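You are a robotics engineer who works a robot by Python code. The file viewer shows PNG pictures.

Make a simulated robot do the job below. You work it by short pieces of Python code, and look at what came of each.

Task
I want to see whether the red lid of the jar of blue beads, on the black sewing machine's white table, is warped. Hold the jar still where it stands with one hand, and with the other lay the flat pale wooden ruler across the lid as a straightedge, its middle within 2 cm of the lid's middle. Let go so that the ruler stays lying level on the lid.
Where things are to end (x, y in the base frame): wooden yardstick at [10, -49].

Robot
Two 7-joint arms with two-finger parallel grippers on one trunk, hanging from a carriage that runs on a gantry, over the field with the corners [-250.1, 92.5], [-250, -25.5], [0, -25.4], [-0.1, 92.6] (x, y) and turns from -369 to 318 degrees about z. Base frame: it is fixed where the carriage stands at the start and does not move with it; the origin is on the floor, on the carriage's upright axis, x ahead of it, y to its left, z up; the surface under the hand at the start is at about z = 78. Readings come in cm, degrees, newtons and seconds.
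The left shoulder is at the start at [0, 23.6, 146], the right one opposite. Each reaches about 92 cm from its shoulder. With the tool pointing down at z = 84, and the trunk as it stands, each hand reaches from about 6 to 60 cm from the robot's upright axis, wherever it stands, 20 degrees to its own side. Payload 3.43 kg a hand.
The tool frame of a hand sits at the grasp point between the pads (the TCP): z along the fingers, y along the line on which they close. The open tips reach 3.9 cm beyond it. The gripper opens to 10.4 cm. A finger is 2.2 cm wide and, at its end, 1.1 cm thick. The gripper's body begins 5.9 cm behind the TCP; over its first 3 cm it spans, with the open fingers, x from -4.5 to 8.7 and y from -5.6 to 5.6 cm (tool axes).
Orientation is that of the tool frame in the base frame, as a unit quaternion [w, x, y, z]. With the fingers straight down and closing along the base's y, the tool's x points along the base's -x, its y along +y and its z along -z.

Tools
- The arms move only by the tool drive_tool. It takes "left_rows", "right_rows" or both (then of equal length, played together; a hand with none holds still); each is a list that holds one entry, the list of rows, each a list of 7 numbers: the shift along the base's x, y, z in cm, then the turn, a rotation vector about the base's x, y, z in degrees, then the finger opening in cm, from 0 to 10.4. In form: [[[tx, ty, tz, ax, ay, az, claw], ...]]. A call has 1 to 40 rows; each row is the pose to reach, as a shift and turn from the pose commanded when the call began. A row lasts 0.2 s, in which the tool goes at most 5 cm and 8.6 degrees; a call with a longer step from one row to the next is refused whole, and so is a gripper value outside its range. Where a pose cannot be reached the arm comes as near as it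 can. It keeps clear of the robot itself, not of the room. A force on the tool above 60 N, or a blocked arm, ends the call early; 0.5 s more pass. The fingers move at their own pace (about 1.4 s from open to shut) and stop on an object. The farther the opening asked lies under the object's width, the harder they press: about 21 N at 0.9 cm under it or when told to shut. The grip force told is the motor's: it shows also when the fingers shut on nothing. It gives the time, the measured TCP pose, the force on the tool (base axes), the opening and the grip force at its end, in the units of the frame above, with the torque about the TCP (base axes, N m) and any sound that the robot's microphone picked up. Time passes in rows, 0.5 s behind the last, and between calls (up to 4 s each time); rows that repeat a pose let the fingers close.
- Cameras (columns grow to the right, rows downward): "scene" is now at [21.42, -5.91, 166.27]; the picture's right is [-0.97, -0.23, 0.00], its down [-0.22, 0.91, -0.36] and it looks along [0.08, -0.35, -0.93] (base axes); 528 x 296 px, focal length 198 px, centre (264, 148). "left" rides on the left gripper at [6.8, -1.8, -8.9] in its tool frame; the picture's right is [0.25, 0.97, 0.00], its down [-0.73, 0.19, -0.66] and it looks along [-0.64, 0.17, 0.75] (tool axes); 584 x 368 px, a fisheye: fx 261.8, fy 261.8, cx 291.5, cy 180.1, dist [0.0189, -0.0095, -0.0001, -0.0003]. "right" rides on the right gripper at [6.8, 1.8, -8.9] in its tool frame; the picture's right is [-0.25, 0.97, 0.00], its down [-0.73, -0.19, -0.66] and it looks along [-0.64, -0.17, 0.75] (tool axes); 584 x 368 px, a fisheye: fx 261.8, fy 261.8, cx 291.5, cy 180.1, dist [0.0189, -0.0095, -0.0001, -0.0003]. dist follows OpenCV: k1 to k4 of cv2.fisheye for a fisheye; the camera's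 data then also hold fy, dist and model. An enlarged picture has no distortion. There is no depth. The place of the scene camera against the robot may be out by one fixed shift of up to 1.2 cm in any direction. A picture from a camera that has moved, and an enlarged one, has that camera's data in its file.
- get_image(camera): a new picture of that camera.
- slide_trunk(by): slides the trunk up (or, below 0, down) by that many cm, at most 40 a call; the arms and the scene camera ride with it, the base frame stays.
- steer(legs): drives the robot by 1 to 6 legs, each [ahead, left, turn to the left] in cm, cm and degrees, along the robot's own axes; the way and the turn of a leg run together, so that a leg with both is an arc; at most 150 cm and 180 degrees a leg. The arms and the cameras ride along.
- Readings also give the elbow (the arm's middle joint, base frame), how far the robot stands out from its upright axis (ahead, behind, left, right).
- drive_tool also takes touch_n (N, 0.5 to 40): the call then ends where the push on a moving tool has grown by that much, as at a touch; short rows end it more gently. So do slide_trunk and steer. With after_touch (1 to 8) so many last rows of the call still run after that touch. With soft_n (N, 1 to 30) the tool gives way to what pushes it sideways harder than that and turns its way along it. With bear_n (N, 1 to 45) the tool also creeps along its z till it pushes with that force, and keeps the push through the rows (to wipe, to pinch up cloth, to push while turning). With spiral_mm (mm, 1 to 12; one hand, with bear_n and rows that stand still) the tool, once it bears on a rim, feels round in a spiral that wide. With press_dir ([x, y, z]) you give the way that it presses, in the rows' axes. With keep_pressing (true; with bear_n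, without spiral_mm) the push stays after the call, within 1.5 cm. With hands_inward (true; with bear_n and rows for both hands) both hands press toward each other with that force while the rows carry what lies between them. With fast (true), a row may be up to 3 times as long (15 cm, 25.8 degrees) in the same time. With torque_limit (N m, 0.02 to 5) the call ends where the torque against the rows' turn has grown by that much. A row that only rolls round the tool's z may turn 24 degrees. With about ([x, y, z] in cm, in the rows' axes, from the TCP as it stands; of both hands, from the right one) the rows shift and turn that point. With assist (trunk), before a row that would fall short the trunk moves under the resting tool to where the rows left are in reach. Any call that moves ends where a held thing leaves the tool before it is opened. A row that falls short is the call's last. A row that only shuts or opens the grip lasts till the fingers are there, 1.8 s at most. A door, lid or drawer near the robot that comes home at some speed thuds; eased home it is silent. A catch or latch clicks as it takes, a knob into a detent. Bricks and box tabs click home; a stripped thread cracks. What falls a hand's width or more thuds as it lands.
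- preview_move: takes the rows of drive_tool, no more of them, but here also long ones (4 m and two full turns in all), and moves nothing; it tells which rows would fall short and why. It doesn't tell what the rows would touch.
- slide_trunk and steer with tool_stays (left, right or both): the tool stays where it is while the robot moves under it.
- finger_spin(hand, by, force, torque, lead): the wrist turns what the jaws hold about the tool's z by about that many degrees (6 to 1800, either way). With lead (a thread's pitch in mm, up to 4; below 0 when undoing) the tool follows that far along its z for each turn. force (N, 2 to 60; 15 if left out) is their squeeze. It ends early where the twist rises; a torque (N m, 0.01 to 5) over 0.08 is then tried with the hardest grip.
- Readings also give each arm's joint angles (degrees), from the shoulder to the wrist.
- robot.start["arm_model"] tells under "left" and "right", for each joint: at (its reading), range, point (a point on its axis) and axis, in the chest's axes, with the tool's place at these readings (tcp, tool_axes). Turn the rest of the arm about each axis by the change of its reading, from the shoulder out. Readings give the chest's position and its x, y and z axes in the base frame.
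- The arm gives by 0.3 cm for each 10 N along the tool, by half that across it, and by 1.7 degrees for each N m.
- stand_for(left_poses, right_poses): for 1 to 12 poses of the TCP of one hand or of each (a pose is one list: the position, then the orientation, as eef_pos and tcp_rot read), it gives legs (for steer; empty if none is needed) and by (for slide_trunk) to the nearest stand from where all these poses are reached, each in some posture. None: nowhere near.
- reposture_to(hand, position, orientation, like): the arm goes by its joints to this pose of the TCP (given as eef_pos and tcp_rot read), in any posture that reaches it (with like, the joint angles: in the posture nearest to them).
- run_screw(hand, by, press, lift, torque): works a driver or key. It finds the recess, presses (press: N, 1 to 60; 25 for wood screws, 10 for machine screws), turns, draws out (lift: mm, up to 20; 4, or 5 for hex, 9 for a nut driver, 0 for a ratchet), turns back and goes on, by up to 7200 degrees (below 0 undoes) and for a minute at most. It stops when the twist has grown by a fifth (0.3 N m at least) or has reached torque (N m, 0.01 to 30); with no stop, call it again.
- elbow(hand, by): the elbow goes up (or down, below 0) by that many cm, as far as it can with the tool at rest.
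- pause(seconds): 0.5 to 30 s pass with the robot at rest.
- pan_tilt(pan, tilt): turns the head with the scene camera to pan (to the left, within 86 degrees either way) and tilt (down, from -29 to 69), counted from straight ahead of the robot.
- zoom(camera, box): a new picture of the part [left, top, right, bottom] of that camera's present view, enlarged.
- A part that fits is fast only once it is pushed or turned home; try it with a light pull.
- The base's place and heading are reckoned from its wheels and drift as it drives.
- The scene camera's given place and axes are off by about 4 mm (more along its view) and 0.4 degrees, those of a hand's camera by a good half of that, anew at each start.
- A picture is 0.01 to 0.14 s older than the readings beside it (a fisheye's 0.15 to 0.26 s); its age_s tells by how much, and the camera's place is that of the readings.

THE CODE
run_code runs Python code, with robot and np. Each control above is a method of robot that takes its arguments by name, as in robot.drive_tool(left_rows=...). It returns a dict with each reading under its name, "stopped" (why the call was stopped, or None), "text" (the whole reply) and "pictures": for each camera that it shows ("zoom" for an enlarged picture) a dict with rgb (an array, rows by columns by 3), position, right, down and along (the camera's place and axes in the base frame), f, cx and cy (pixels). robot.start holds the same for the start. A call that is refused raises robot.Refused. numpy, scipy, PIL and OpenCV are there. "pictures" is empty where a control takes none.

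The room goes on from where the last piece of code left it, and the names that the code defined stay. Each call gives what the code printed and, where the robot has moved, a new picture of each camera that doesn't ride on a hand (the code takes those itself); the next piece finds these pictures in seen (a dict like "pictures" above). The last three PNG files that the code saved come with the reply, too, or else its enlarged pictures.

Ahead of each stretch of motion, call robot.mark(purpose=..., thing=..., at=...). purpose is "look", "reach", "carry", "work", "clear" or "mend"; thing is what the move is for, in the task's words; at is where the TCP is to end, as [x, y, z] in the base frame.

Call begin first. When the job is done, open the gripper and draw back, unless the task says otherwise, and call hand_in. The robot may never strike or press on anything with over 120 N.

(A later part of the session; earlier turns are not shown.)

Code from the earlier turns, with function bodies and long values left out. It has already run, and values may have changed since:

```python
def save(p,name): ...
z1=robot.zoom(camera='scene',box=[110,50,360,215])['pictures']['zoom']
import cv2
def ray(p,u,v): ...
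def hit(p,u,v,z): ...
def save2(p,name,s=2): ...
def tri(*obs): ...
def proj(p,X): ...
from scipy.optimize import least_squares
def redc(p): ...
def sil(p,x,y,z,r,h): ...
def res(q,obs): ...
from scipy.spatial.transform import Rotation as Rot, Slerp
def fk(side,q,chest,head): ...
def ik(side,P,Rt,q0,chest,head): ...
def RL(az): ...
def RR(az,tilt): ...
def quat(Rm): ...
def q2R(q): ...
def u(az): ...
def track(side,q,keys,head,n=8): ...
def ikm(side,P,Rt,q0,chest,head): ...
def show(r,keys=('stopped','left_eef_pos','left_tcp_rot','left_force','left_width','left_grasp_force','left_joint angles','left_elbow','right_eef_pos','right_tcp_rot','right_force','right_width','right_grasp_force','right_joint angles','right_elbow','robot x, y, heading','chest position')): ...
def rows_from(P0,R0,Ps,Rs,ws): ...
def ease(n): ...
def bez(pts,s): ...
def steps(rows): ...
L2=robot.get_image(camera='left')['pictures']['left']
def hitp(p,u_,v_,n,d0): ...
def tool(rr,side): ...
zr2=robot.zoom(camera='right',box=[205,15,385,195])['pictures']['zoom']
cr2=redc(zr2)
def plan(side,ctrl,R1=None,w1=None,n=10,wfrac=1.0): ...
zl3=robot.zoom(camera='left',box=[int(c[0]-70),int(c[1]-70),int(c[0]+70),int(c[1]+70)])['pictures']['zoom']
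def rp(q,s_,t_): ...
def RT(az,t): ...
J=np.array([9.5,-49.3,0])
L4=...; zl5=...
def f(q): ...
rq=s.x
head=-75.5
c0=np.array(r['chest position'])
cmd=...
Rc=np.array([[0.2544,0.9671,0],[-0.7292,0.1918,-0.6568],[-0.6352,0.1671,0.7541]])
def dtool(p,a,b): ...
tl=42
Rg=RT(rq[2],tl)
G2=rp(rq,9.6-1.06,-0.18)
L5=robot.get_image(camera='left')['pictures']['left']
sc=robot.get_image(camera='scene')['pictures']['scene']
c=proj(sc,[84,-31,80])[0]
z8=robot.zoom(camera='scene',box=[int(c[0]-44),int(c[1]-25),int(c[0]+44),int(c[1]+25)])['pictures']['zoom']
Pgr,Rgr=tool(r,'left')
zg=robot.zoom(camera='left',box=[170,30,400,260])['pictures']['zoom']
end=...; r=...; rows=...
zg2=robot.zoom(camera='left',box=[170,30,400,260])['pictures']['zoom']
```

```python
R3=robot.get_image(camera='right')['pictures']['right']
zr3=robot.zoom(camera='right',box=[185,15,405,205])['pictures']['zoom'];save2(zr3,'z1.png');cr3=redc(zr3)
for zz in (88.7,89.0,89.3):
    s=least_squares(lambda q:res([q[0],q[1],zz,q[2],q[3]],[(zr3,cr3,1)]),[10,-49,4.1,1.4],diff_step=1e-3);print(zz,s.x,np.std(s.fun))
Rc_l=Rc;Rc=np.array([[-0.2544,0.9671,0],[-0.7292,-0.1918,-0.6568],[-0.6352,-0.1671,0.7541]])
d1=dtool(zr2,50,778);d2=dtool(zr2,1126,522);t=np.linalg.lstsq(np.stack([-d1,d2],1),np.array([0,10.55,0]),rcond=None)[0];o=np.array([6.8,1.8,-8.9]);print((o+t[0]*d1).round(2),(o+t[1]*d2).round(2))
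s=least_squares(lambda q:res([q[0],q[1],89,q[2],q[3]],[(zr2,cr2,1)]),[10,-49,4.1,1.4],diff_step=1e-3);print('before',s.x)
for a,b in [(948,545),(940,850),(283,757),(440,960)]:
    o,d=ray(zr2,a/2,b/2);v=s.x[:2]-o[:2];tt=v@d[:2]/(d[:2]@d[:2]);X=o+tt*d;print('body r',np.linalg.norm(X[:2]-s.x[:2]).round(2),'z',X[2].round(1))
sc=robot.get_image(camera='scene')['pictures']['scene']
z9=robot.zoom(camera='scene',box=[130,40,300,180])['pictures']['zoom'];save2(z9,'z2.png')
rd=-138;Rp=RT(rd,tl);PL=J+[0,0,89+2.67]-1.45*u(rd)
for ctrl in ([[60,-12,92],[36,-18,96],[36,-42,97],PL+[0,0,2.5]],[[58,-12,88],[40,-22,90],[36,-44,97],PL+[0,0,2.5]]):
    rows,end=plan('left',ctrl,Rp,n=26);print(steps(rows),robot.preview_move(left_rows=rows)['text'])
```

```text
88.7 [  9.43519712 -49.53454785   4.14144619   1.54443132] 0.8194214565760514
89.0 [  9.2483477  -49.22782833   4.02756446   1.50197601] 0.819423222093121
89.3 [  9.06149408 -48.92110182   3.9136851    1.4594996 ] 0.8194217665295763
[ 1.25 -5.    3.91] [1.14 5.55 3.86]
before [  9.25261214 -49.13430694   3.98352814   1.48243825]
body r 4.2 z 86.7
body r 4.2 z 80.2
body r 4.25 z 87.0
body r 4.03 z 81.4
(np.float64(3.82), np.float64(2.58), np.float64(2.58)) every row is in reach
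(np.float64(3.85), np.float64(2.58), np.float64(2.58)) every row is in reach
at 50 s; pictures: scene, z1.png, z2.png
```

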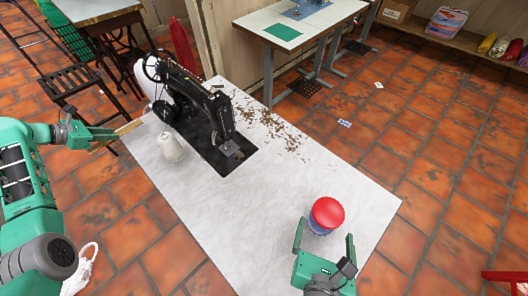

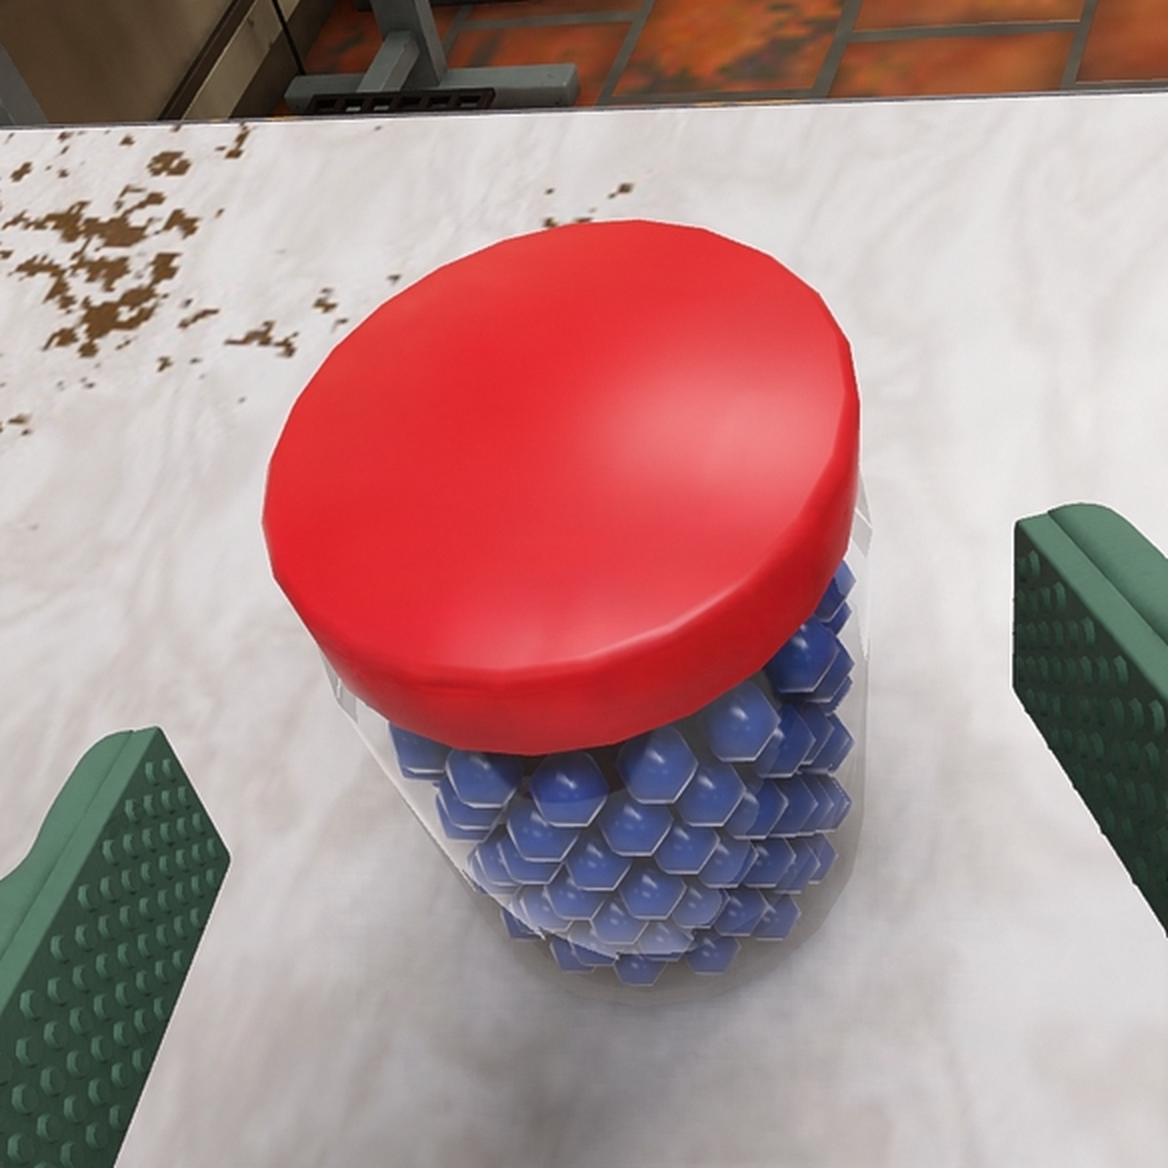

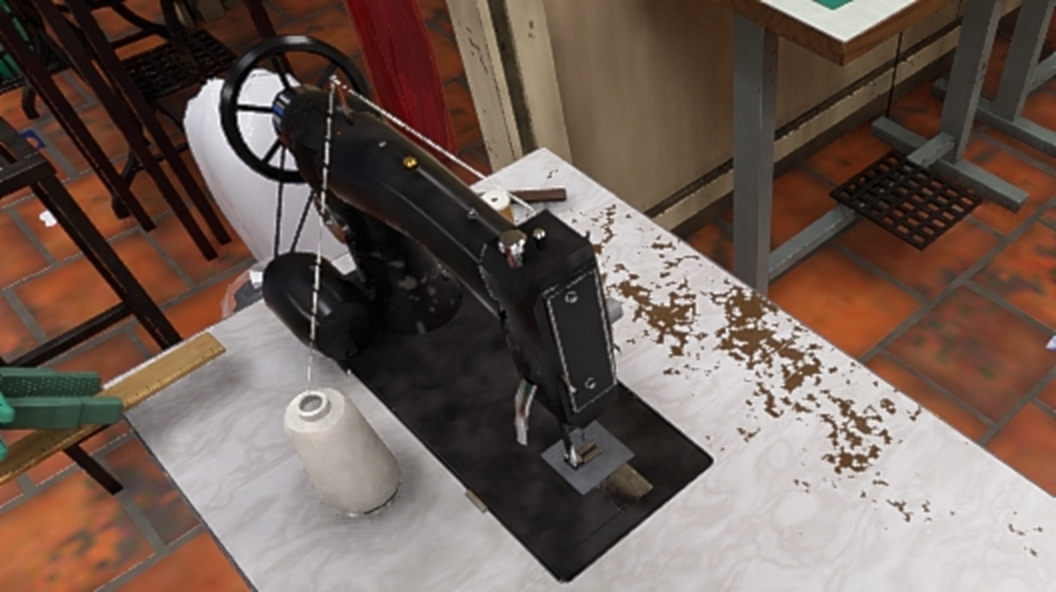

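```python
print('machine head',tri((z9,512/2,238/2),(z1,226,76)),'cone',tri((z9,312/2,404/2),(L4,1110/2,245/2)))
J=np.array([9.58,-49.25,0]);azr=-62;Rr=RT(azr,25);GR=J+[0,0,83.3]-1.3*Rr[:,2]
rd=-140;Rp=RT(rd,tl);PL=J+[0,0,88.9+2.67]-1.45*u(rd)
n=26
lrows,lend=plan('left',[[60,-12,92],[36,-16,96],[34,-42,97],PL+[0,0,2.2]],Rp,n=n)
rr_,rend=plan('right',[GR-4*u(azr)+[0,0,1.5],GR],Rr,n=12)
rrows=[[[0,0,0,0,0,0,10.4]]*8+rr_[0]+[rr_[0][-1]]*6]
print(robot.preview_move(left_rows=lrows,right_rows=rrows)['text'])
def box(lo,hi,k=5): return np.stack(np.meshgrid(*[np.linspace(a,b,k) for a,b in zip(lo,hi)]),-1).reshape(-1,3)
def handpts(side,w):
    sy=-1 if side=='left' else 1
    return np.vstack([box([-3,-6,-11],[3,6,-5.9]),box([-4,-4,-22],[4,4,-11]),box([5.5,sy*1.8-2,-12.5],[9.5,sy*1.8+2,-8]),box([-1.1,w/2,-6],[1.1,w/2+1.7,3.5]),box([-1.1,-w/2-1.7,-6],[1.1,-w/2,3.5])])
rul=(np.array([rp(rq,a,b)-[0,0,c] for a in np.linspace(0,20,21) for b in(-1.8,1.4) for c in (0,.8)])-Pgr)@Rgr
from scipy.spatial.distance import cdist
def pose(side,row): return cmd[side][0]+row[:3],Rot.from_rotvec(np.radians(row[3:6])).as_matrix()@cmd[side][1]
q=np.array(r['left_joint angles'])
for i,(a,b) in enumerate(zip(lrows[0],rrows[0])):
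    P,Rm=pose('left',a);P2,R2_=pose('right',b);q,e=ik('left',P,Rm,q,c0,head)
    A=np.vstack([handpts('left',3.2),rul])@Rm.T+P;B=handpts('right',10.4)@R2_.T+P2
    dm=np.linalg.norm(A-np.clip(A,[42,-54,78],[90,-43,106]),axis=1).min();dc=np.linalg.norm(A-np.clip(A,[57.5,-36,78],[65,-29,91]),axis=1).min()
    if i%2: print(P.round(0),'machine %.1f cone %.1f right %.1f'%(dm,dc,cdist(A,B).min()),q.round(0),round(e,2))
```

```text
machine head (array([ 50.22, -46.08, 105.09]), [0.12, 0.12]) cone (array([ 61.96, -31.66,  90.17]), [0.31, 0.31])
every row is in reach
[ 78. -18.  86.] machine 13.4 cone 11.4 right 63.6 [  68.   12.   36.   56.   85. -114.  143.] 0.0
[ 73. -17.  87.] machine 14.5 cone 6.0 right 58.6 [  69.    1.   42.   65.   91. -123.  149.] 0.0
[ 67. -16.  89.] machine 15.1 cone 1.4 right 52.1 [  69.  -11.   49.   75.   98. -132.  156.] 0.0
[ 60. -17.  91.] machine 14.8 cone 0.8 right 44.6 [  67.  -25.   56.   85.  105. -139.  162.] 0.0
[ 53. -18.  93.] machine 13.1 cone 5.8 right 36.7 [  62.  -36.   59.   96.  108. -143.  166.] 0.0
[ 46. -22.  94.] machine 10.1 cone 10.2 right 28.7 [  53.  -44.   59.  105.  106. -140.  168.] 0.0
[ 40. -26.  95.] machine 8.3 cone 12.6 right 21.2 [  40.  -45.   56.  111.   98. -133.  169.] 0.0
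[ 34. -31.  95.] machine 9.9 cone 16.1 right 14.4 [  26.  -42.   55.  111.   90. -125.  171.] 0.0
[ 29. -37.  95.] machine 8.4 cone 20.3 right 9.5 [  13.  -35.   55.  105.   83. -119.  172.] 0.0
[ 24. -41.  95.] machine 8.9 cone 24.3 right 7.5 [   3.  -29.   55.   97.   77. -114.  172.] 0.0
[ 19. -45.  95.] machine 11.2 cone 27.5 right 4.2 [  -4.  -22.   53.   91.   73. -110.  172.] 0.0
[ 14. -47.  94.] machine 12.4 cone 30.6 right 3.4 [ -10.  -17.   52.   87.   70. -106.  171.] 0.0
[ 11. -48.  94.] machine 14.7 cone 33.2 right 1.2 [ -15.  -14.   50.   84.   67. -104.  171.] 0.0
at 50 s; pictures: scene
```

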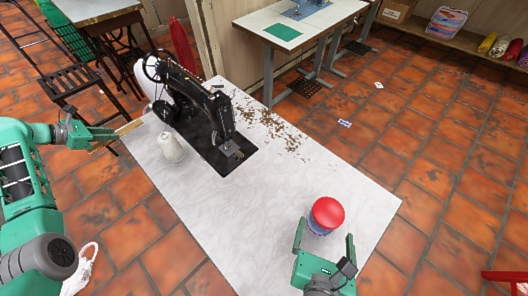

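```python
import copy
def evalpath(up,azr,tr,rd,ctrl,n=24,verbose=True):
    global cmd
    keep=copy.deepcopy(cmd);cmd['left'][0]=cmd['left'][0]+[0,0,up];c1=c0+[0,0,up]
    Rr=RT(azr,tr);GR=J+[0,0,83.5]-1.7*Rr[:,2];Rp=RT(rd,tl);PL=J+[0,0,88.9+2.67]-1.45*u(rd)
    lrows,lend=plan('left',ctrl+[PL+[0,0,2.2]],Rp,n=n)
    rr_,rend=plan('right',[GR-4*u(azr)+[0,0,1.5],GR],Rr,n=12)
    rrows=[[[0,0,0,0,0,0,10.4]]*(n-17)+rr_[0]+[rr_[0][-1]]*5]
    q=np.array(r['left_joint angles']);q2=np.array(r['right_joint angles'])
    if verbose:
      for s_ in np.linspace(0,1,5): q2,e2=ik('right',cmd['right'][0],cmd['right'][1],q2,c0+[0,0,up*s_],head)
      for i,(a,b) in enumerate(zip(lrows[0],rrows[0])):
        P,Rm=pose('left',a);P2,R2_=pose('right',b);q,e=ik('left',P,Rm,q,c1,head);q2,e2=ik('right',P2,R2_,q2,c1,head)
        A=np.vstack([handpts('left',3.2),rul])@Rm.T+P;B=handpts('right',10.4)@R2_.T+P2
        dm=np.linalg.norm(A-np.clip(A,[44,-54,78],[90,-43,106]),axis=1).min();dc=np.linalg.norm(A-np.clip(A,[58,-36,78],[66,-28,91]),axis=1).min()
        if i%2: print(P.round(0),'machine %.1f cone %.1f right %.1f'%(dm,dc,cdist(A,B).min()),q.round(0),round(e,2))
      print('placed',cdist(A-[0,0,2.2],B).min().round(1),'right',q2.round(0),round(e2,2),fk('right',q2,c1,head)[2][[3,5]].round(0).tolist())
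    cmd=keep;return lrows,lend,rrows,rend
evalpath(12,-57,20,-141,[[58,-12,97],[36,-16,97],[34,-42,97]]);
```

```text
[ 77. -18.  97.] machine 13.5 cone 10.2 right 63.1 [  68.   10.   35.   57.   85. -114.  142.] 0.0
[ 71. -17.  97.] machine 14.6 cone 4.5 right 57.1 [  69.   -2.   41.   67.   90. -121.  146.] 0.0
[ 64. -16.  97.] machine 15.1 cone 3.2 right 49.7 [  68.  -16.   46.   78.   95. -128.  149.] 0.0
[ 57. -17.  97.] machine 14.4 cone 3.8 right 41.5 [  66.  -29.   48.   90.   98. -132.  151.] 0.0
[ 49. -20.  97.] machine 12.1 cone 8.9 right 33.3 [  59.  -39.   47.  101.   97. -130.  150.] 0.0
[ 42. -24.  97.] machine 9.5 cone 13.2 right 25.1 [  47.  -45.   45.  108.   91. -122.  149.] 0.0
[ 36. -29.  97.] machine 11.5 cone 15.5 right 17.5 [  32.  -44.   43.  109.   83. -112.  149.] 0.0
[ 30. -35.  96.] machine 9.8 cone 19.8 right 11.3 [  17.  -38.   42.  104.   76. -105.  152.] 0.0
[ 25. -40.  96.] machine 10.2 cone 24.0 right 8.5 [  6. -30.  41.  97.  71. -99. 153.] 0.0
[ 19. -44.  95.] machine 12.3 cone 27.3 right 5.9 [ -3. -23.  40.  91.  68. -95. 154.] 0.0
[ 14. -47.  94.] machine 13.8 cone 30.6 right 4.5 [-10. -17.  38.  85.  65. -91. 154.] 0.0
[ 11. -48.  94.] machine 16.4 cone 33.5 right 2.7 [-14. -14.  37.  82.  63. -88. 155.] 0.0
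placed 3.0 right [-26. -33.  33.  81. 144.  15.  30.] 0.0 [[-26.0, -3.0, 101.0], [-2.0, -31.0, 91.0]]
at 50 s; pictures: none, as the robot has not moved
```

```python
ctrl=[[60,-9,98],[36,-16,97],[34,-43,96]]
evalpath(9,-58,21,-141,ctrl)
robot.mark(purpose='carry',thing='wooden ruler',at=[10.7,-48.3,91.6])
r=robot.slide_trunk(by=9,tool_stays='right');print(r['stopped'],r['left_eef_pos'],r['right_eef_pos'],r['right_joint angles'],r['chest position'])
c0=np.array(r['chest position'])
cmd={'left':[np.array(r['left_eef_pos']),q2R(r['left_tcp_rot']),2.1],'right':[np.array(r['right_eef_pos']),q2R(r['right_tcp_rot']),10.4]}
zr4=robot.zoom(camera='right',box=[185,15,405,205])['pictures']['zoom']
s=least_squares(lambda q:res([q[0],q[1],89,q[2],q[3]],[(zr4,redc(zr4),1)]),[10,-49,4.1,1.4],diff_step=1e-3);print(s.x)
lrows,lend,rrows,rend=evalpath(0,-58,21,-141,ctrl,verbose=False)
pv=robot.preview_move(left_rows=lrows,right_rows=rrows)['text'];print(pv,steps(lrows))
if 'every row' in pv and np.linalg.norm(s.x[:2]-[9.25,-49.23])<.3:
    r=robot.drive_tool(left_rows=lrows,right_rows=rrows);show(r);cmd={'left':lend,'right':rend}
L6=robot.get_image(camera='left')['pictures']['left'];R6=robot.get_image(camera='right')['pictures']['right'];save2(L6,'L.png');save2(R6,'R.png')
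```

```text
[ 77. -18.  94.] machine 14.0 cone 10.1 right 63.3 [  69.   11.   36.   57.   86. -115.  143.] 0.0
[ 72. -16.  95.] machine 15.5 cone 4.2 right 57.8 [  70.   -1.   42.   66.   92. -124.  148.] 0.0
[ 65. -15.  96.] machine 16.3 cone 2.6 right 50.8 [  70.  -15.   48.   77.   99. -132.  153.] 0.0
[ 57. -16.  96.] machine 15.6 cone 3.2 right 42.7 [  68.  -29.   52.   88.  103. -138.  156.] 0.0
[ 50. -19.  97.] machine 13.0 cone 8.9 right 34.2 [  61.  -40.   52.  100.  102. -136.  156.] 0.0
[ 43. -23.  97.] machine 9.7 cone 13.1 right 25.6 [  48.  -45.   48.  108.   95. -128.  154.] 0.0
[ 36. -29.  96.] machine 11.4 cone 15.1 right 17.6 [  32.  -44.   46.  110.   86. -117.  154.] 0.0
[ 30. -35.  96.] machine 9.6 cone 19.5 right 11.0 [  17.  -38.   45.  105.   78. -109.  156.] 0.0
[ 25. -41.  95.] machine 10.0 cone 23.7 right 8.2 [   6.  -30.   44.   98.   73. -103.  158.] 0.0
[ 19. -45.  95.] machine 12.1 cone 27.1 right 5.6 [ -3. -22.  42.  91.  69. -99. 158.] 0.0
[ 14. -47.  94.] machine 13.7 cone 30.6 right 4.4 [-10. -17.  41.  86.  66. -95. 158.] 0.0
[ 11. -48.  94.] machine 16.4 cone 33.5 right 2.4 [-14. -14.  40.  83.  64. -92. 159.] 0.0
placed 2.9 right [-26. -35.  36.  85. 148.  22.  23.] 0.0 [[-26.0, -3.0, 98.0], [-2.0, -31.0, 92.0]]
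None [80.95, -18.86, 93.47] [6.51, -42.44, 89.58] [-35.1, -48.5, 42.1, 99.9, 130.0, 43.5, 32.3] [0.07, -0.91, 127.32]
[  9.26109246 -49.28310233   4.00633666   1.4992338 ]
every row is in reach (np.float64(4.36), np.float64(2.96), np.float64(2.96))
time_s: 57.3
left_eef_pos: [10.86, -48.53, 93.76]
left_tcp_rot: [-0.384, -0.308, 0.86, -0.136]
left_force: [0.9, 0.2, -0.5]
left_torque: [-0.01, -0.01, 0.01]
left_width: 3.21
left_grasp_force: 21.1
left_joint angles: [-14.1, -18.5, 49.4, 77.7, 63.8, -91.7, 158.0]
left_elbow: [22.9, -1.29, 99.61]
right_eef_pos: [8.71, -47.78, 84.18]
right_tcp_rot: [0.275, 0.721, -0.399, 0.495]
right_force: [-0.8, 0.5, -0.1]
right_torque: [0.02, -0.01, -0.02]
right_width: 10.4
right_grasp_force: 0.2
right_joint angles: [-26.5, -38.5, 41.4, 82.9, 147.4, 22.1, 23.4]
right_elbow: [-26.42, -3.01, 98.45]
left joints allow a turn about the tool's z of: [330.0, -10.0]
right joints allow a turn about the tool's z of: [150.0, -260.0]
trunk travel left (down, up): [-28.7, 35.3]
robot x, y, heading: [-0.09, -1.2, -75.5]
stands out: [53.3, 17.9, 32.2, 36.0]
chest position: [0.01, -0.85, 126.9]
chest axes: [[0.2518, -0.9678, -0.0001], [0.9678, 0.2518, 0.0001], [-0.0001, -0.0001, 1.0]]
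head pan, tilt: [29.9, 55.0]
at 57 s; pictures: scene, L.png, R.png
```

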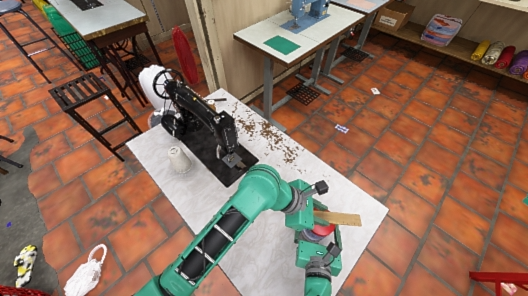

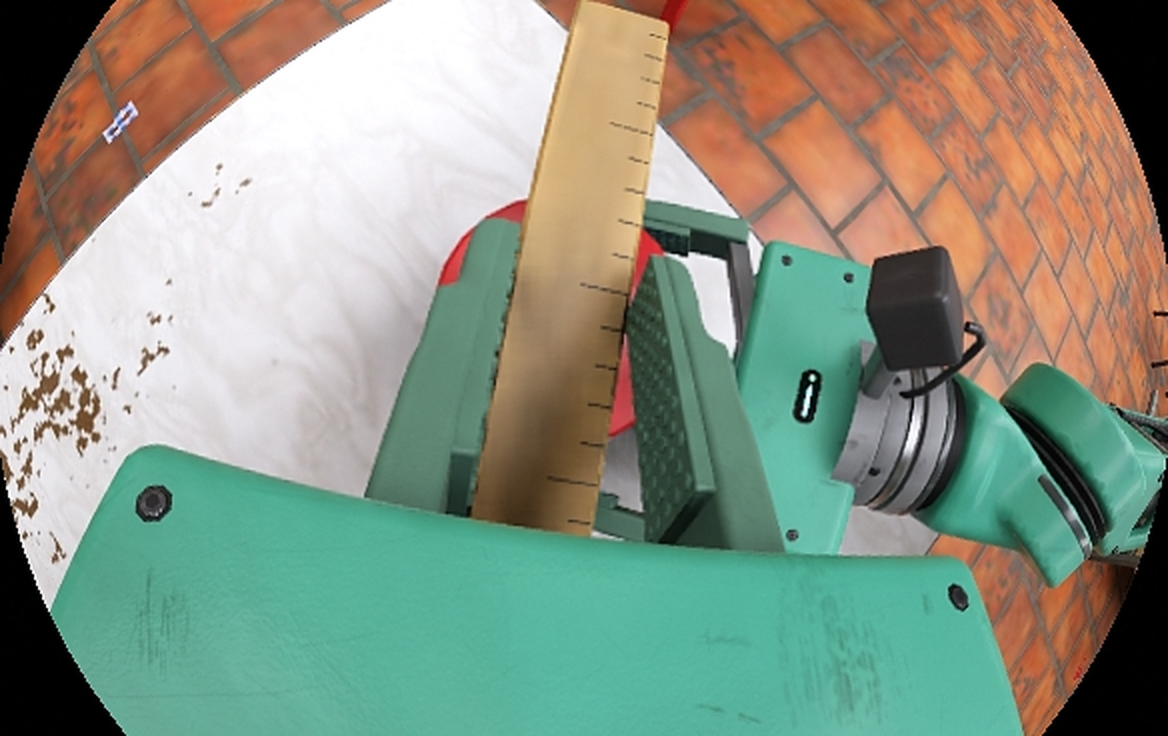

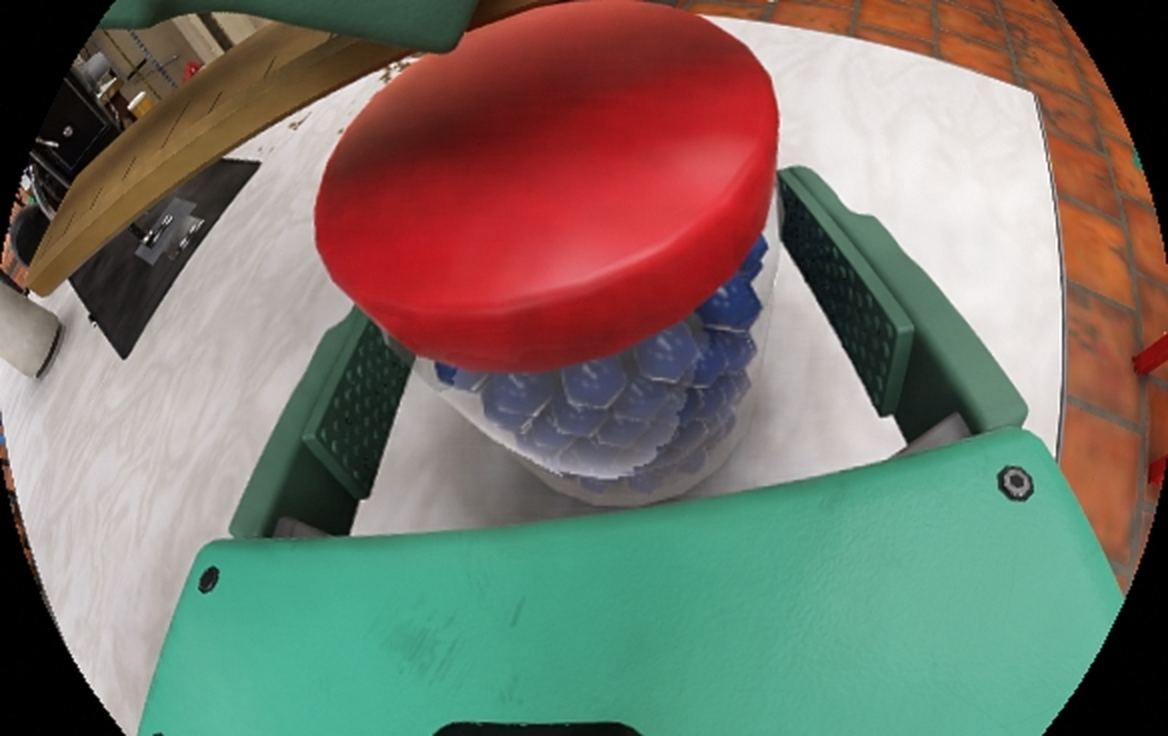

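```python
c=redc(R6);c=c[(c[:,1]>3)&~((c[:,1]<80)&(c[:,0]<320))]
for zz in (88.6,88.8,89.0):
    s=least_squares(lambda q:res([q[0],q[1],zz,q[2],q[3]],[(R6,c,1)]),[10,-49,4.1,1.4],diff_step=1e-3);print(zz,s.x,np.std(s.fun))
s=least_squares(res,[9.4,-49.3,88.9,4.1,1.5],args=([(R6,c,2),(zr4,redc(zr4),1)],),diff_step=1e-3);print(s.x,np.std(s.fun))
P2,R2_=tool(r,'right');print('lateral',(s.x[:3]-P2)@R2_[:,1]-.27, 'corrected',s.x[:3]-.27*R2_[:,1])
zl6=robot.zoom(camera='left',box=[190,60,370,240])['pictures']['zoom'];save2(zl6,'z1.png')
E=np.array([hit(L6,a/2,b/2,s.x[2]-.15)[:2] for a,b in [(440,283),(450,255),(468,233),(495,211),(525,200),(644,232),(660,250),(612,436),(632,426)]])
c_=least_squares(lambda q:np.linalg.norm(E-q[:2],axis=1)-q[2],[9.5,-49,4]);print('lid by left cam',c_.x,np.std(c_.fun))
zg3=robot.zoom(camera='left',box=[170,30,400,260])['pictures']['zoom'];save2(zg3,'z1.png')
ob=[(zg3,'t5i',547,1035),(zg3,'t5o',654,1050),(zg3,'t10i',619,622),(zg3,'t10o',718,643),(zg3,'t15i',684,249),(zg3,'t15o',778,274)]
s2=least_squares(f,[17,-43,-141,91.9]);print(s2.x,np.std(s2.fun),'ruler middle',rp(s2.x,10,0))
```

```text
88.6 [  9.42119493 -49.31991342   4.07645415   1.06135781] 5.054171813414674
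88.8 [  9.2163411  -49.10095035   3.91594252   1.01940464] 5.054171614444979
89.0 [  9.01153353 -48.88199184   3.75542915   0.9775222 ] 5.054173184803412
[  9.55936328 -49.54277694  88.53487843   4.19157726   1.25979187] 8.05827731678615
lateral -0.048810180874072434 corrected [  9.78828795 -49.39962205  88.53446251]
lid by left cam [  9.57112994 -49.14205753   4.17764503] 0.02506553759927764
[  17.36781321  -43.12969974 -140.46338276   91.89434244] 0.25122973774431306 ruler middle [  9.65563407 -49.49541203  91.89434244]
at 57 s; pictures: z1.png
```

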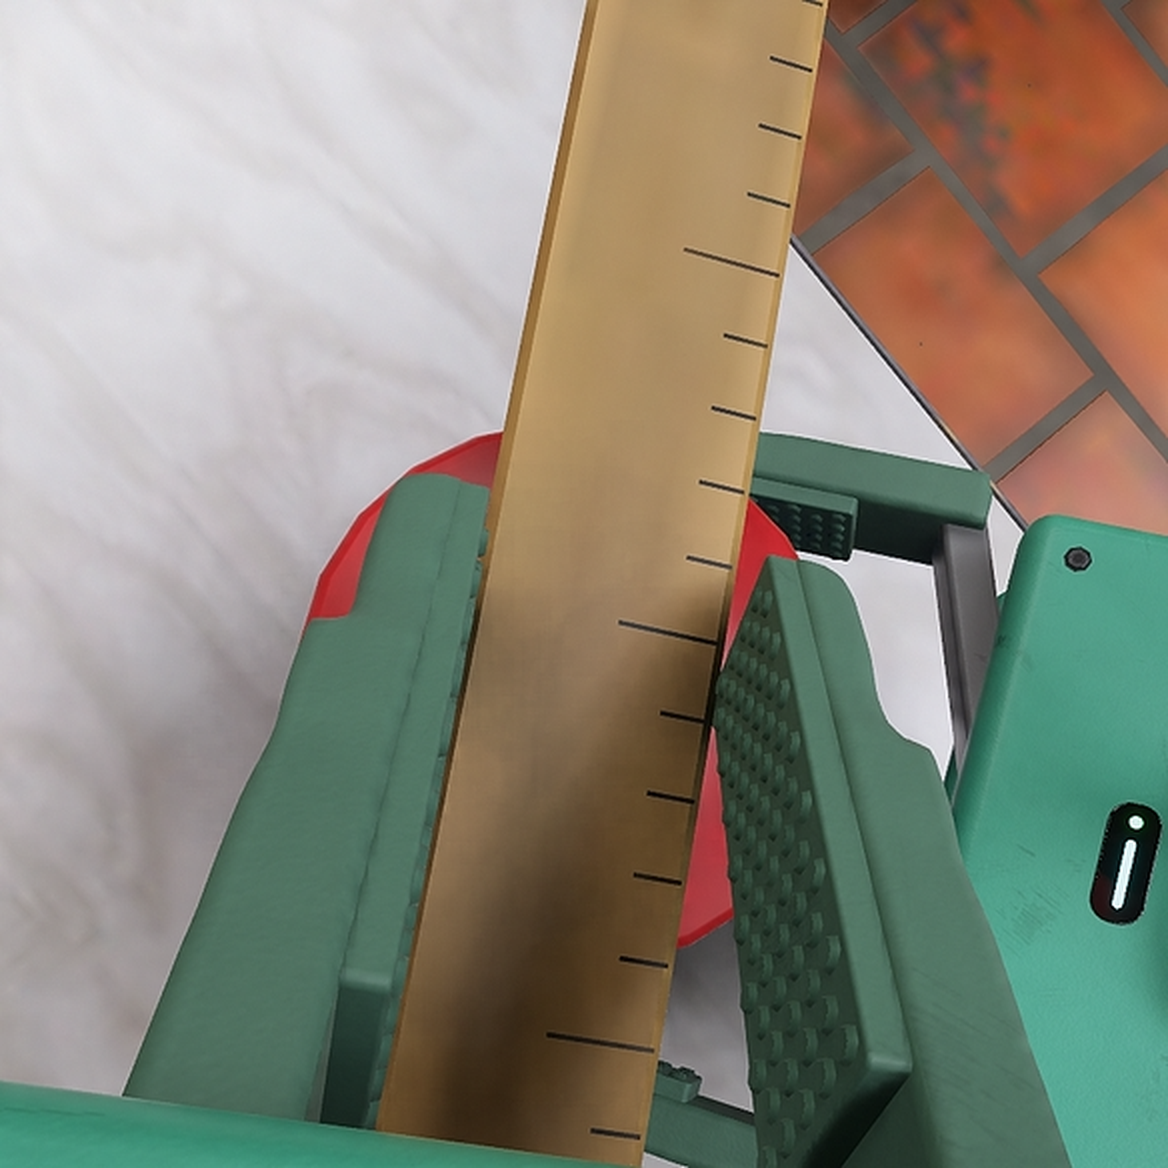

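```python
robot.mark(purpose='work',thing='jar of blue beads',at=list(map(float,cmd['right'][0])))
r=robot.drive_tool(right_rows=[[[0,0,0,0,0,0,7.5]]]);cmd['right'][2]=7.5
print(r['stopped'],r['right_eef_pos'],r['right_width'],r['right_grasp_force'],r['right_force'])
if 7.9<r['right_width']<9 and r['right_grasp_force']>5:
    robot.mark(purpose='carry',thing='wooden ruler',at=[10.85,-48.25,91.3])
    rows=[[[0,.3*min(1,dz/1.5),-dz,0,0,0,2.1] for dz in (.5,1,1.5,1.85,2.05,2.2,2.35,2.5,2.65,2.8,2.95,3.1)]]
    r=robot.drive_tool(left_rows=rows,touch_n=2.5);show(r)
L7=robot.get_image(camera='left')['pictures']['left'];R7=robot.get_image(camera='right')['pictures']['right'];save2(L7,'L.png');save2(R7,'R.png')
```

```text
None [8.71, -47.8, 84.18] 8.43 19.5 [-0.9, 0.8, 1.2]
time_s: 60.4
left_eef_pos: [10.79, -48.29, 91.67]
left_tcp_rot: [-0.384, -0.308, 0.86, -0.136]
left_force: [0.6, -0.4, 1.0]
left_torque: [-0.03, -0.05, -0.01]
left_width: 3.21
left_grasp_force: 20.7
left_joint angles: [-14.2, -18.9, 47.8, 77.0, 63.0, -88.9, 155.3]
left_elbow: [22.71, -0.76, 99.5]
right_eef_pos: [8.72, -47.8, 84.18]
right_tcp_rot: [0.275, 0.721, -0.4, 0.495]
right_force: [0.0, 0.2, 0.3]
right_torque: [-0.02, -0.04, -0.03]
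right_width: 8.43
right_grasp_force: 18.9
right_joint angles: [-26.6, -38.5, 41.4, 82.9, 147.4, 22.1, 23.5]
right_elbow: [-26.42, -3.01, 98.45]
left joints allow a turn about the tool's z of: [330.0, -20.0]
trunk travel left (down, up): [-28.3, 35.7]
robot x, y, heading: [-0.09, -1.21, -75.5]
stands out: [52.7, 17.9, 32.2, 36.0]
chest position: [0.01, -0.87, 126.9]
chest axes: [[0.2518, -0.9678, 0.0], [0.9678, 0.2518, 0.0], [0.0, 0.0, 1.0]]
head pan, tilt: [29.9, 55.0]
stopped in row 8 (left hand): the force on the tool changed by as much as was asked; the commanded pose now lies on the row's line, as far along as the tool got
at 60 s; pictures: scene, L.png, R.png
```

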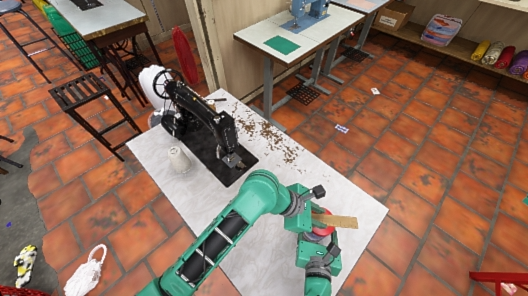

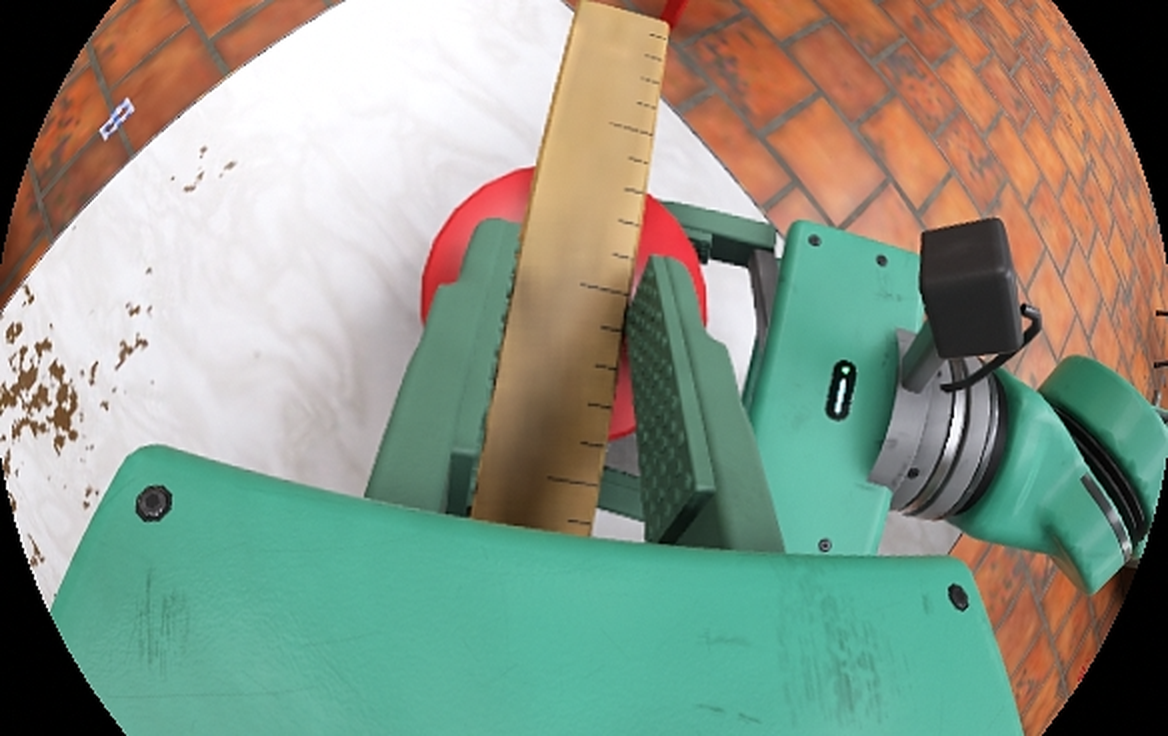

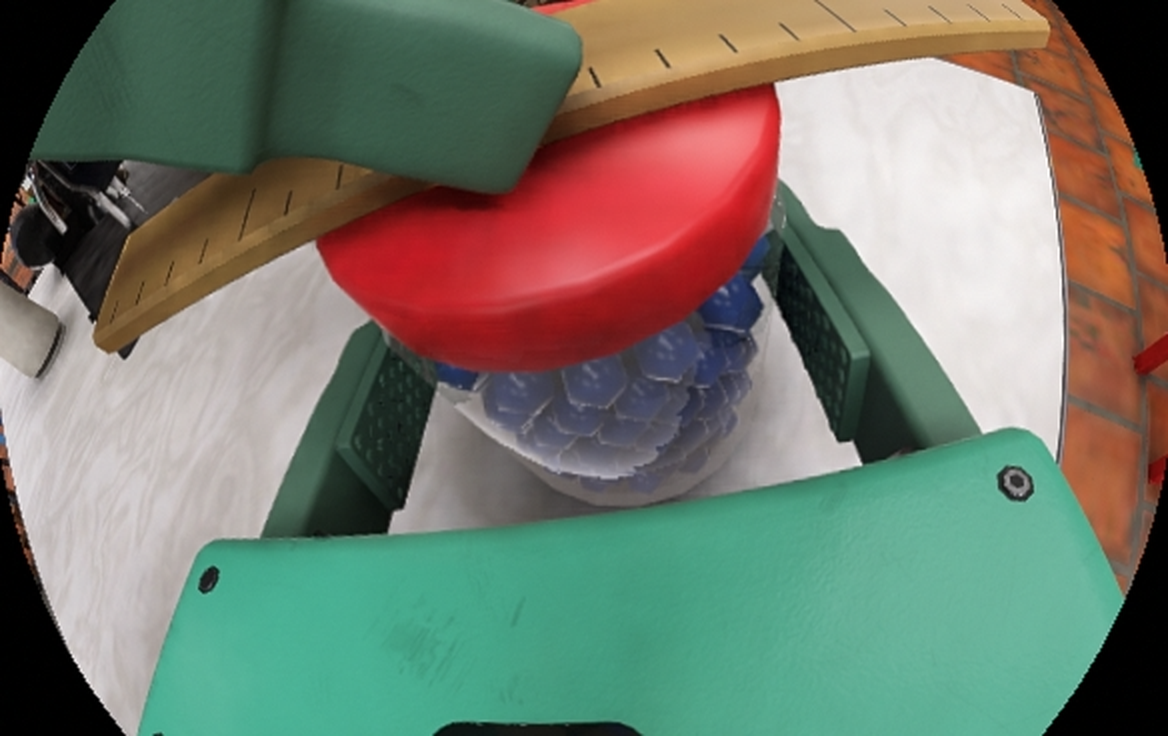

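```python
E=np.array([22.,-41,98.5])
robot.mark(purpose='clear',thing='wooden ruler',at=list(map(float,E)))
r=robot.drive_tool(left_rows=[[[0,0,dz,0,0,0,4.4] for dz in (.02,.08,.18)]]);print(r['stopped'],r['left_width'],r['left_force'],r['left_eef_pos'])
cmd['left']=[np.array(r['left_eef_pos']),q2R(r['left_tcp_rot']),4.4];P0=cmd['left'][0]
rows,end=plan('left',[P0+[.4,.3,4],E],w1=6.5,n=8);pv=robot.preview_move(left_rows=rows)['text'];print(pv)
if r['left_width']>4 and 'every row' in pv:
    r=robot.drive_tool(left_rows=rows);cmd['left']=end;print(r['stopped'],r['left_eef_pos'],r['right_width'],r['right_grasp_force'])
R8=robot.get_image(camera='right')['pictures']['right'];save2(R8,'R.png')
z10=robot.zoom(camera='scene',box=[268,192,378,254])['pictures']['zoom'];save2(z10,'z1.png')
```

```text
None 4.41 [-0.2, 0.0, 0.8] [10.92, -48.19, 91.94]
every row is in reach
None [21.95, -40.92, 98.38] 8.43 18.9
at 64 s; pictures: scene, R.png, z1.png
```

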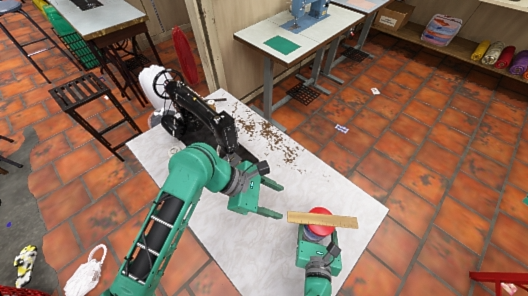

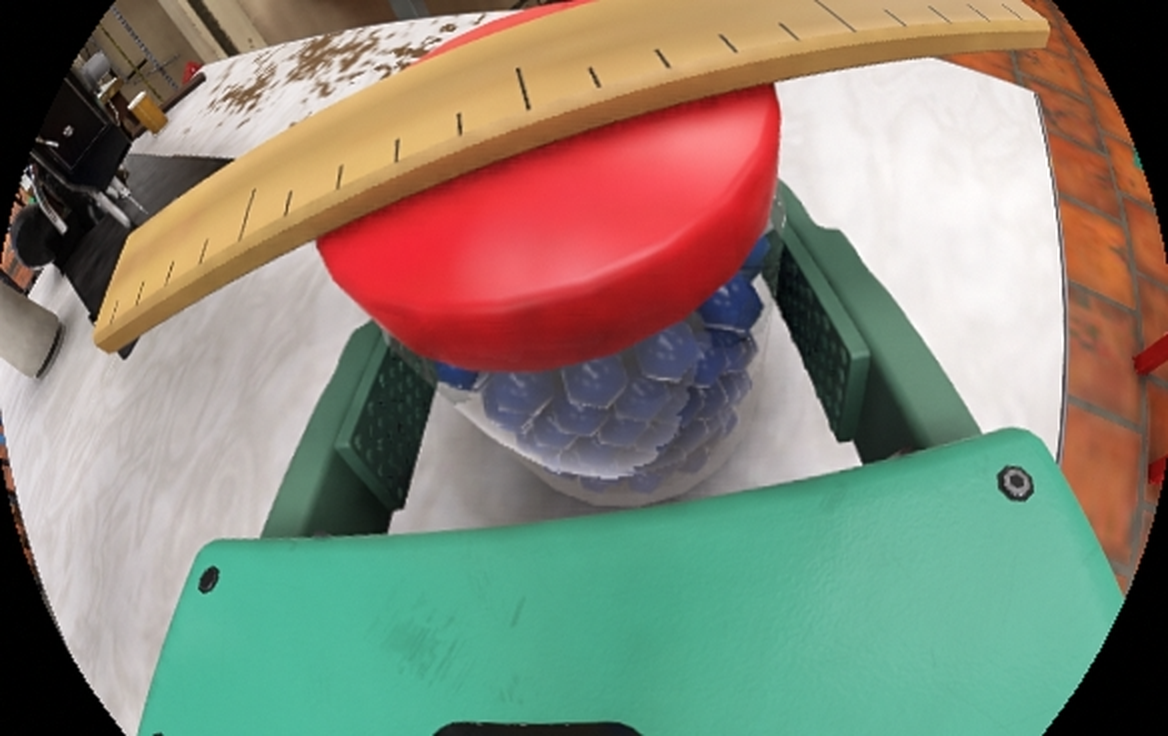

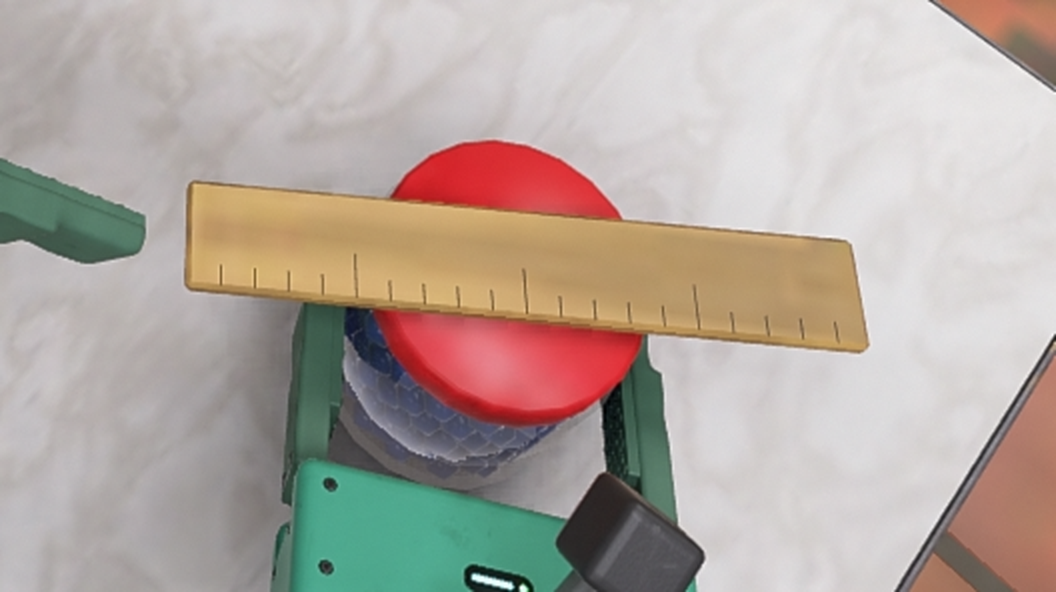

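```python
cmd['right'][2]=10.4;P0=cmd['right'][0];E=P0-13*u(-58)+[0,0,6]
rows,end=plan('right',[P0-7*u(-58)+[0,0,1],E],n=9);pv=robot.preview_move(right_rows=rows)['text'];print(pv)
if 'every row' in pv:
    robot.mark(purpose='clear',thing='jar of blue beads',at=list(map(float,E)))
    r=robot.drive_tool(right_rows=[[[0,0,0,0,0,0,10.4]]+rows[0]]);show(r)
R9=robot.get_image(camera='right')['pictures']['right'];save2(R9,'R.png')
z11=robot.zoom(camera='scene',box=[268,192,378,254])['pictures']['zoom'];save2(z11,'z1.png')
a=np.asarray(z11['rgb']).astype(int)
m=((a[...,0]-a[...,2]>45)&(a[...,0]-a[...,1]<50)).astype(np.uint8);cs,_=cv2.findContours(m,cv2.RETR_EXTERNAL,cv2.CHAIN_APPROX_NONE);c=max(cs,key=cv2.contourArea)[:,0,:]
print('ruler',cv2.minAreaRect(np.array([hit(z11,x,y,89.45)[:2] for x,y in c],np.float32)))
m=((a[...,0]-a[...,1]>100)).astype(np.uint8);m[:,400:]=0;ys,xs=np.nonzero(m);H=cv2.convexHull(np.stack([xs,ys],1))[:,0,:]
print('lid',cv2.minEnclosingCircle(np.array([hit(z11,x,y,88.3)[:2] for x,y in H],np.float32)))
```

```text
every row is in reach
time_s: 66.9
left_eef_pos: [21.94, -40.95, 98.38]
left_tcp_rot: [-0.386, -0.305, 0.859, -0.139]
left_force: [0.6, -0.1, 0.4]
left_torque: [0.04, 0.01, 0.0]
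left_width: 6.45
left_grasp_force: 0.1
left_joint angles: [3.1, -34.0, 61.5, 86.9, 80.2, -111.5, 158.3]
left_elbow: [23.55, 3.27, 100.57]
right_eef_pos: [2.01, -36.93, 90.34]
right_tcp_rot: [0.275, 0.721, -0.399, 0.495]
right_force: [-0.6, 0.1, -0.3]
right_torque: [0.03, -0.01, 0.02]
right_width: 10.42
right_grasp_force: 0.0
right_joint angles: [-32.9, -63.0, 36.2, 114.6, 135.3, 27.9, 33.7]
right_elbow: [-36.12, 5.55, 103.34]
right joints allow a turn about the tool's z of: [140.0, -210.0]
trunk travel left (down, up): [-28.3, 35.7]
robot x, y, heading: [-0.09, -1.21, -75.5]
stands out: [49.4, 22.5, 31.6, 40.4]
chest position: [0.09, -1.0, 126.54]
chest axes: [[0.2518, -0.9678, 0.0001], [0.9678, 0.2518, 0.0], [0.0, 0.0, 1.0]]
head pan, tilt: [29.9, 55.0]
ruler ((9.887868881225586, -49.42708969116211), (20.40892219543457, 3.411003828048706), 39.22954559326172)
lid ((9.967855453491211, -49.23213577270508), 4.3619704246521)
at 67 s; pictures: scene, R.png, z1.png
```

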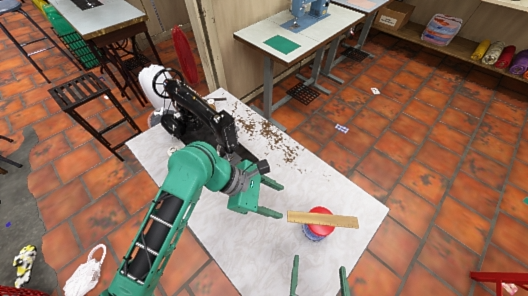

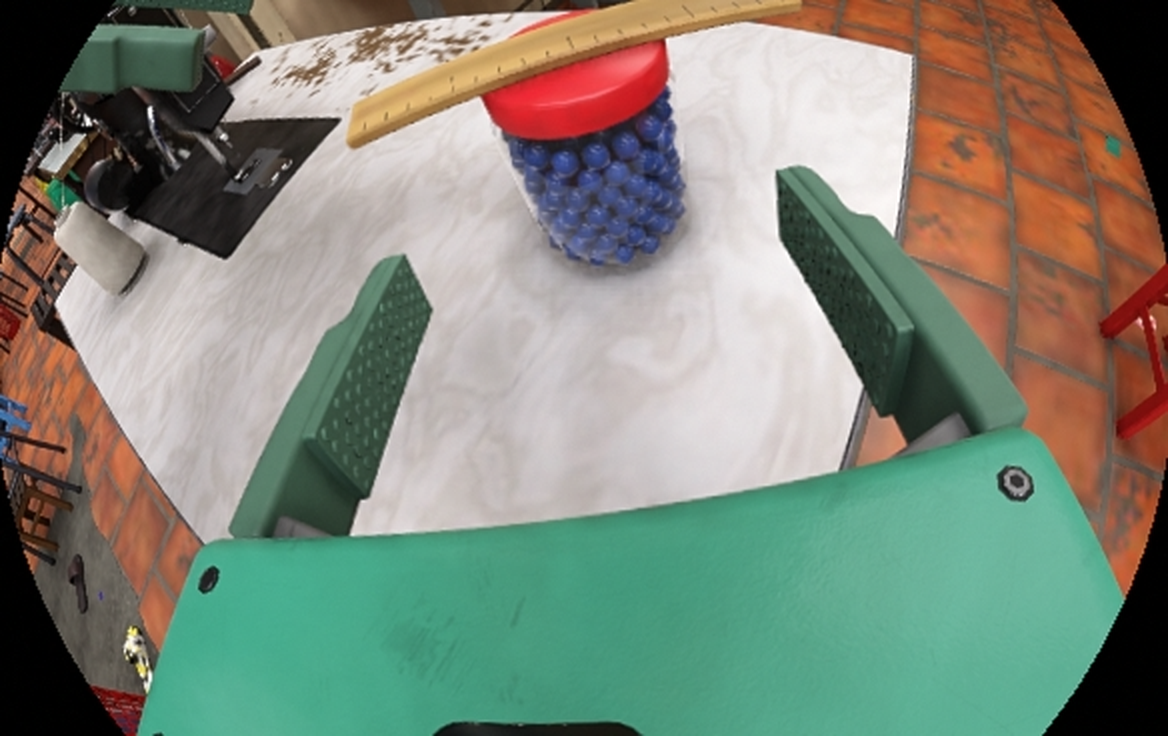

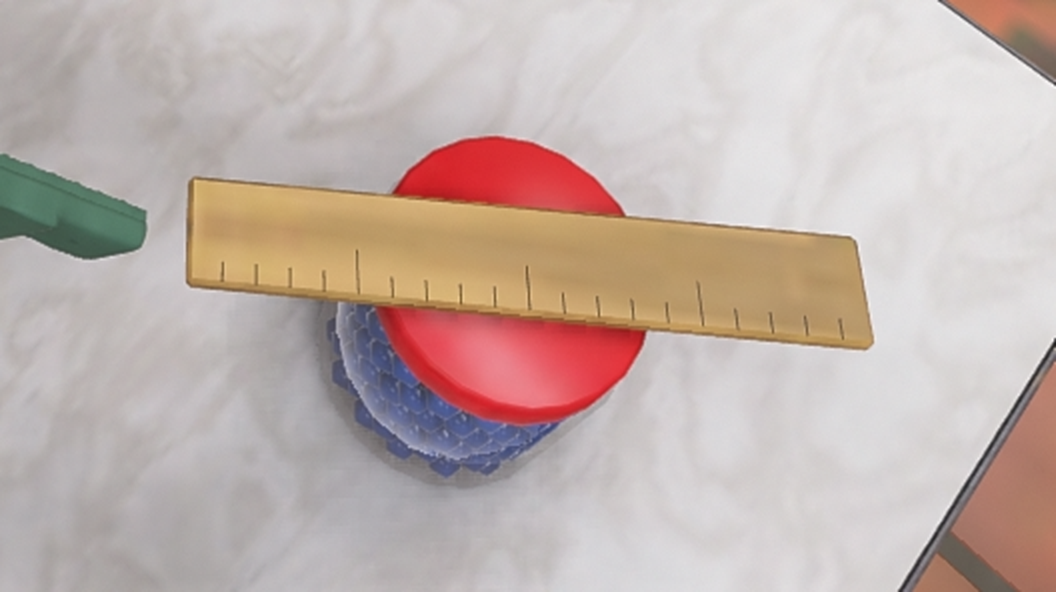

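Request:
hand_in()

```text
Handed in.
```

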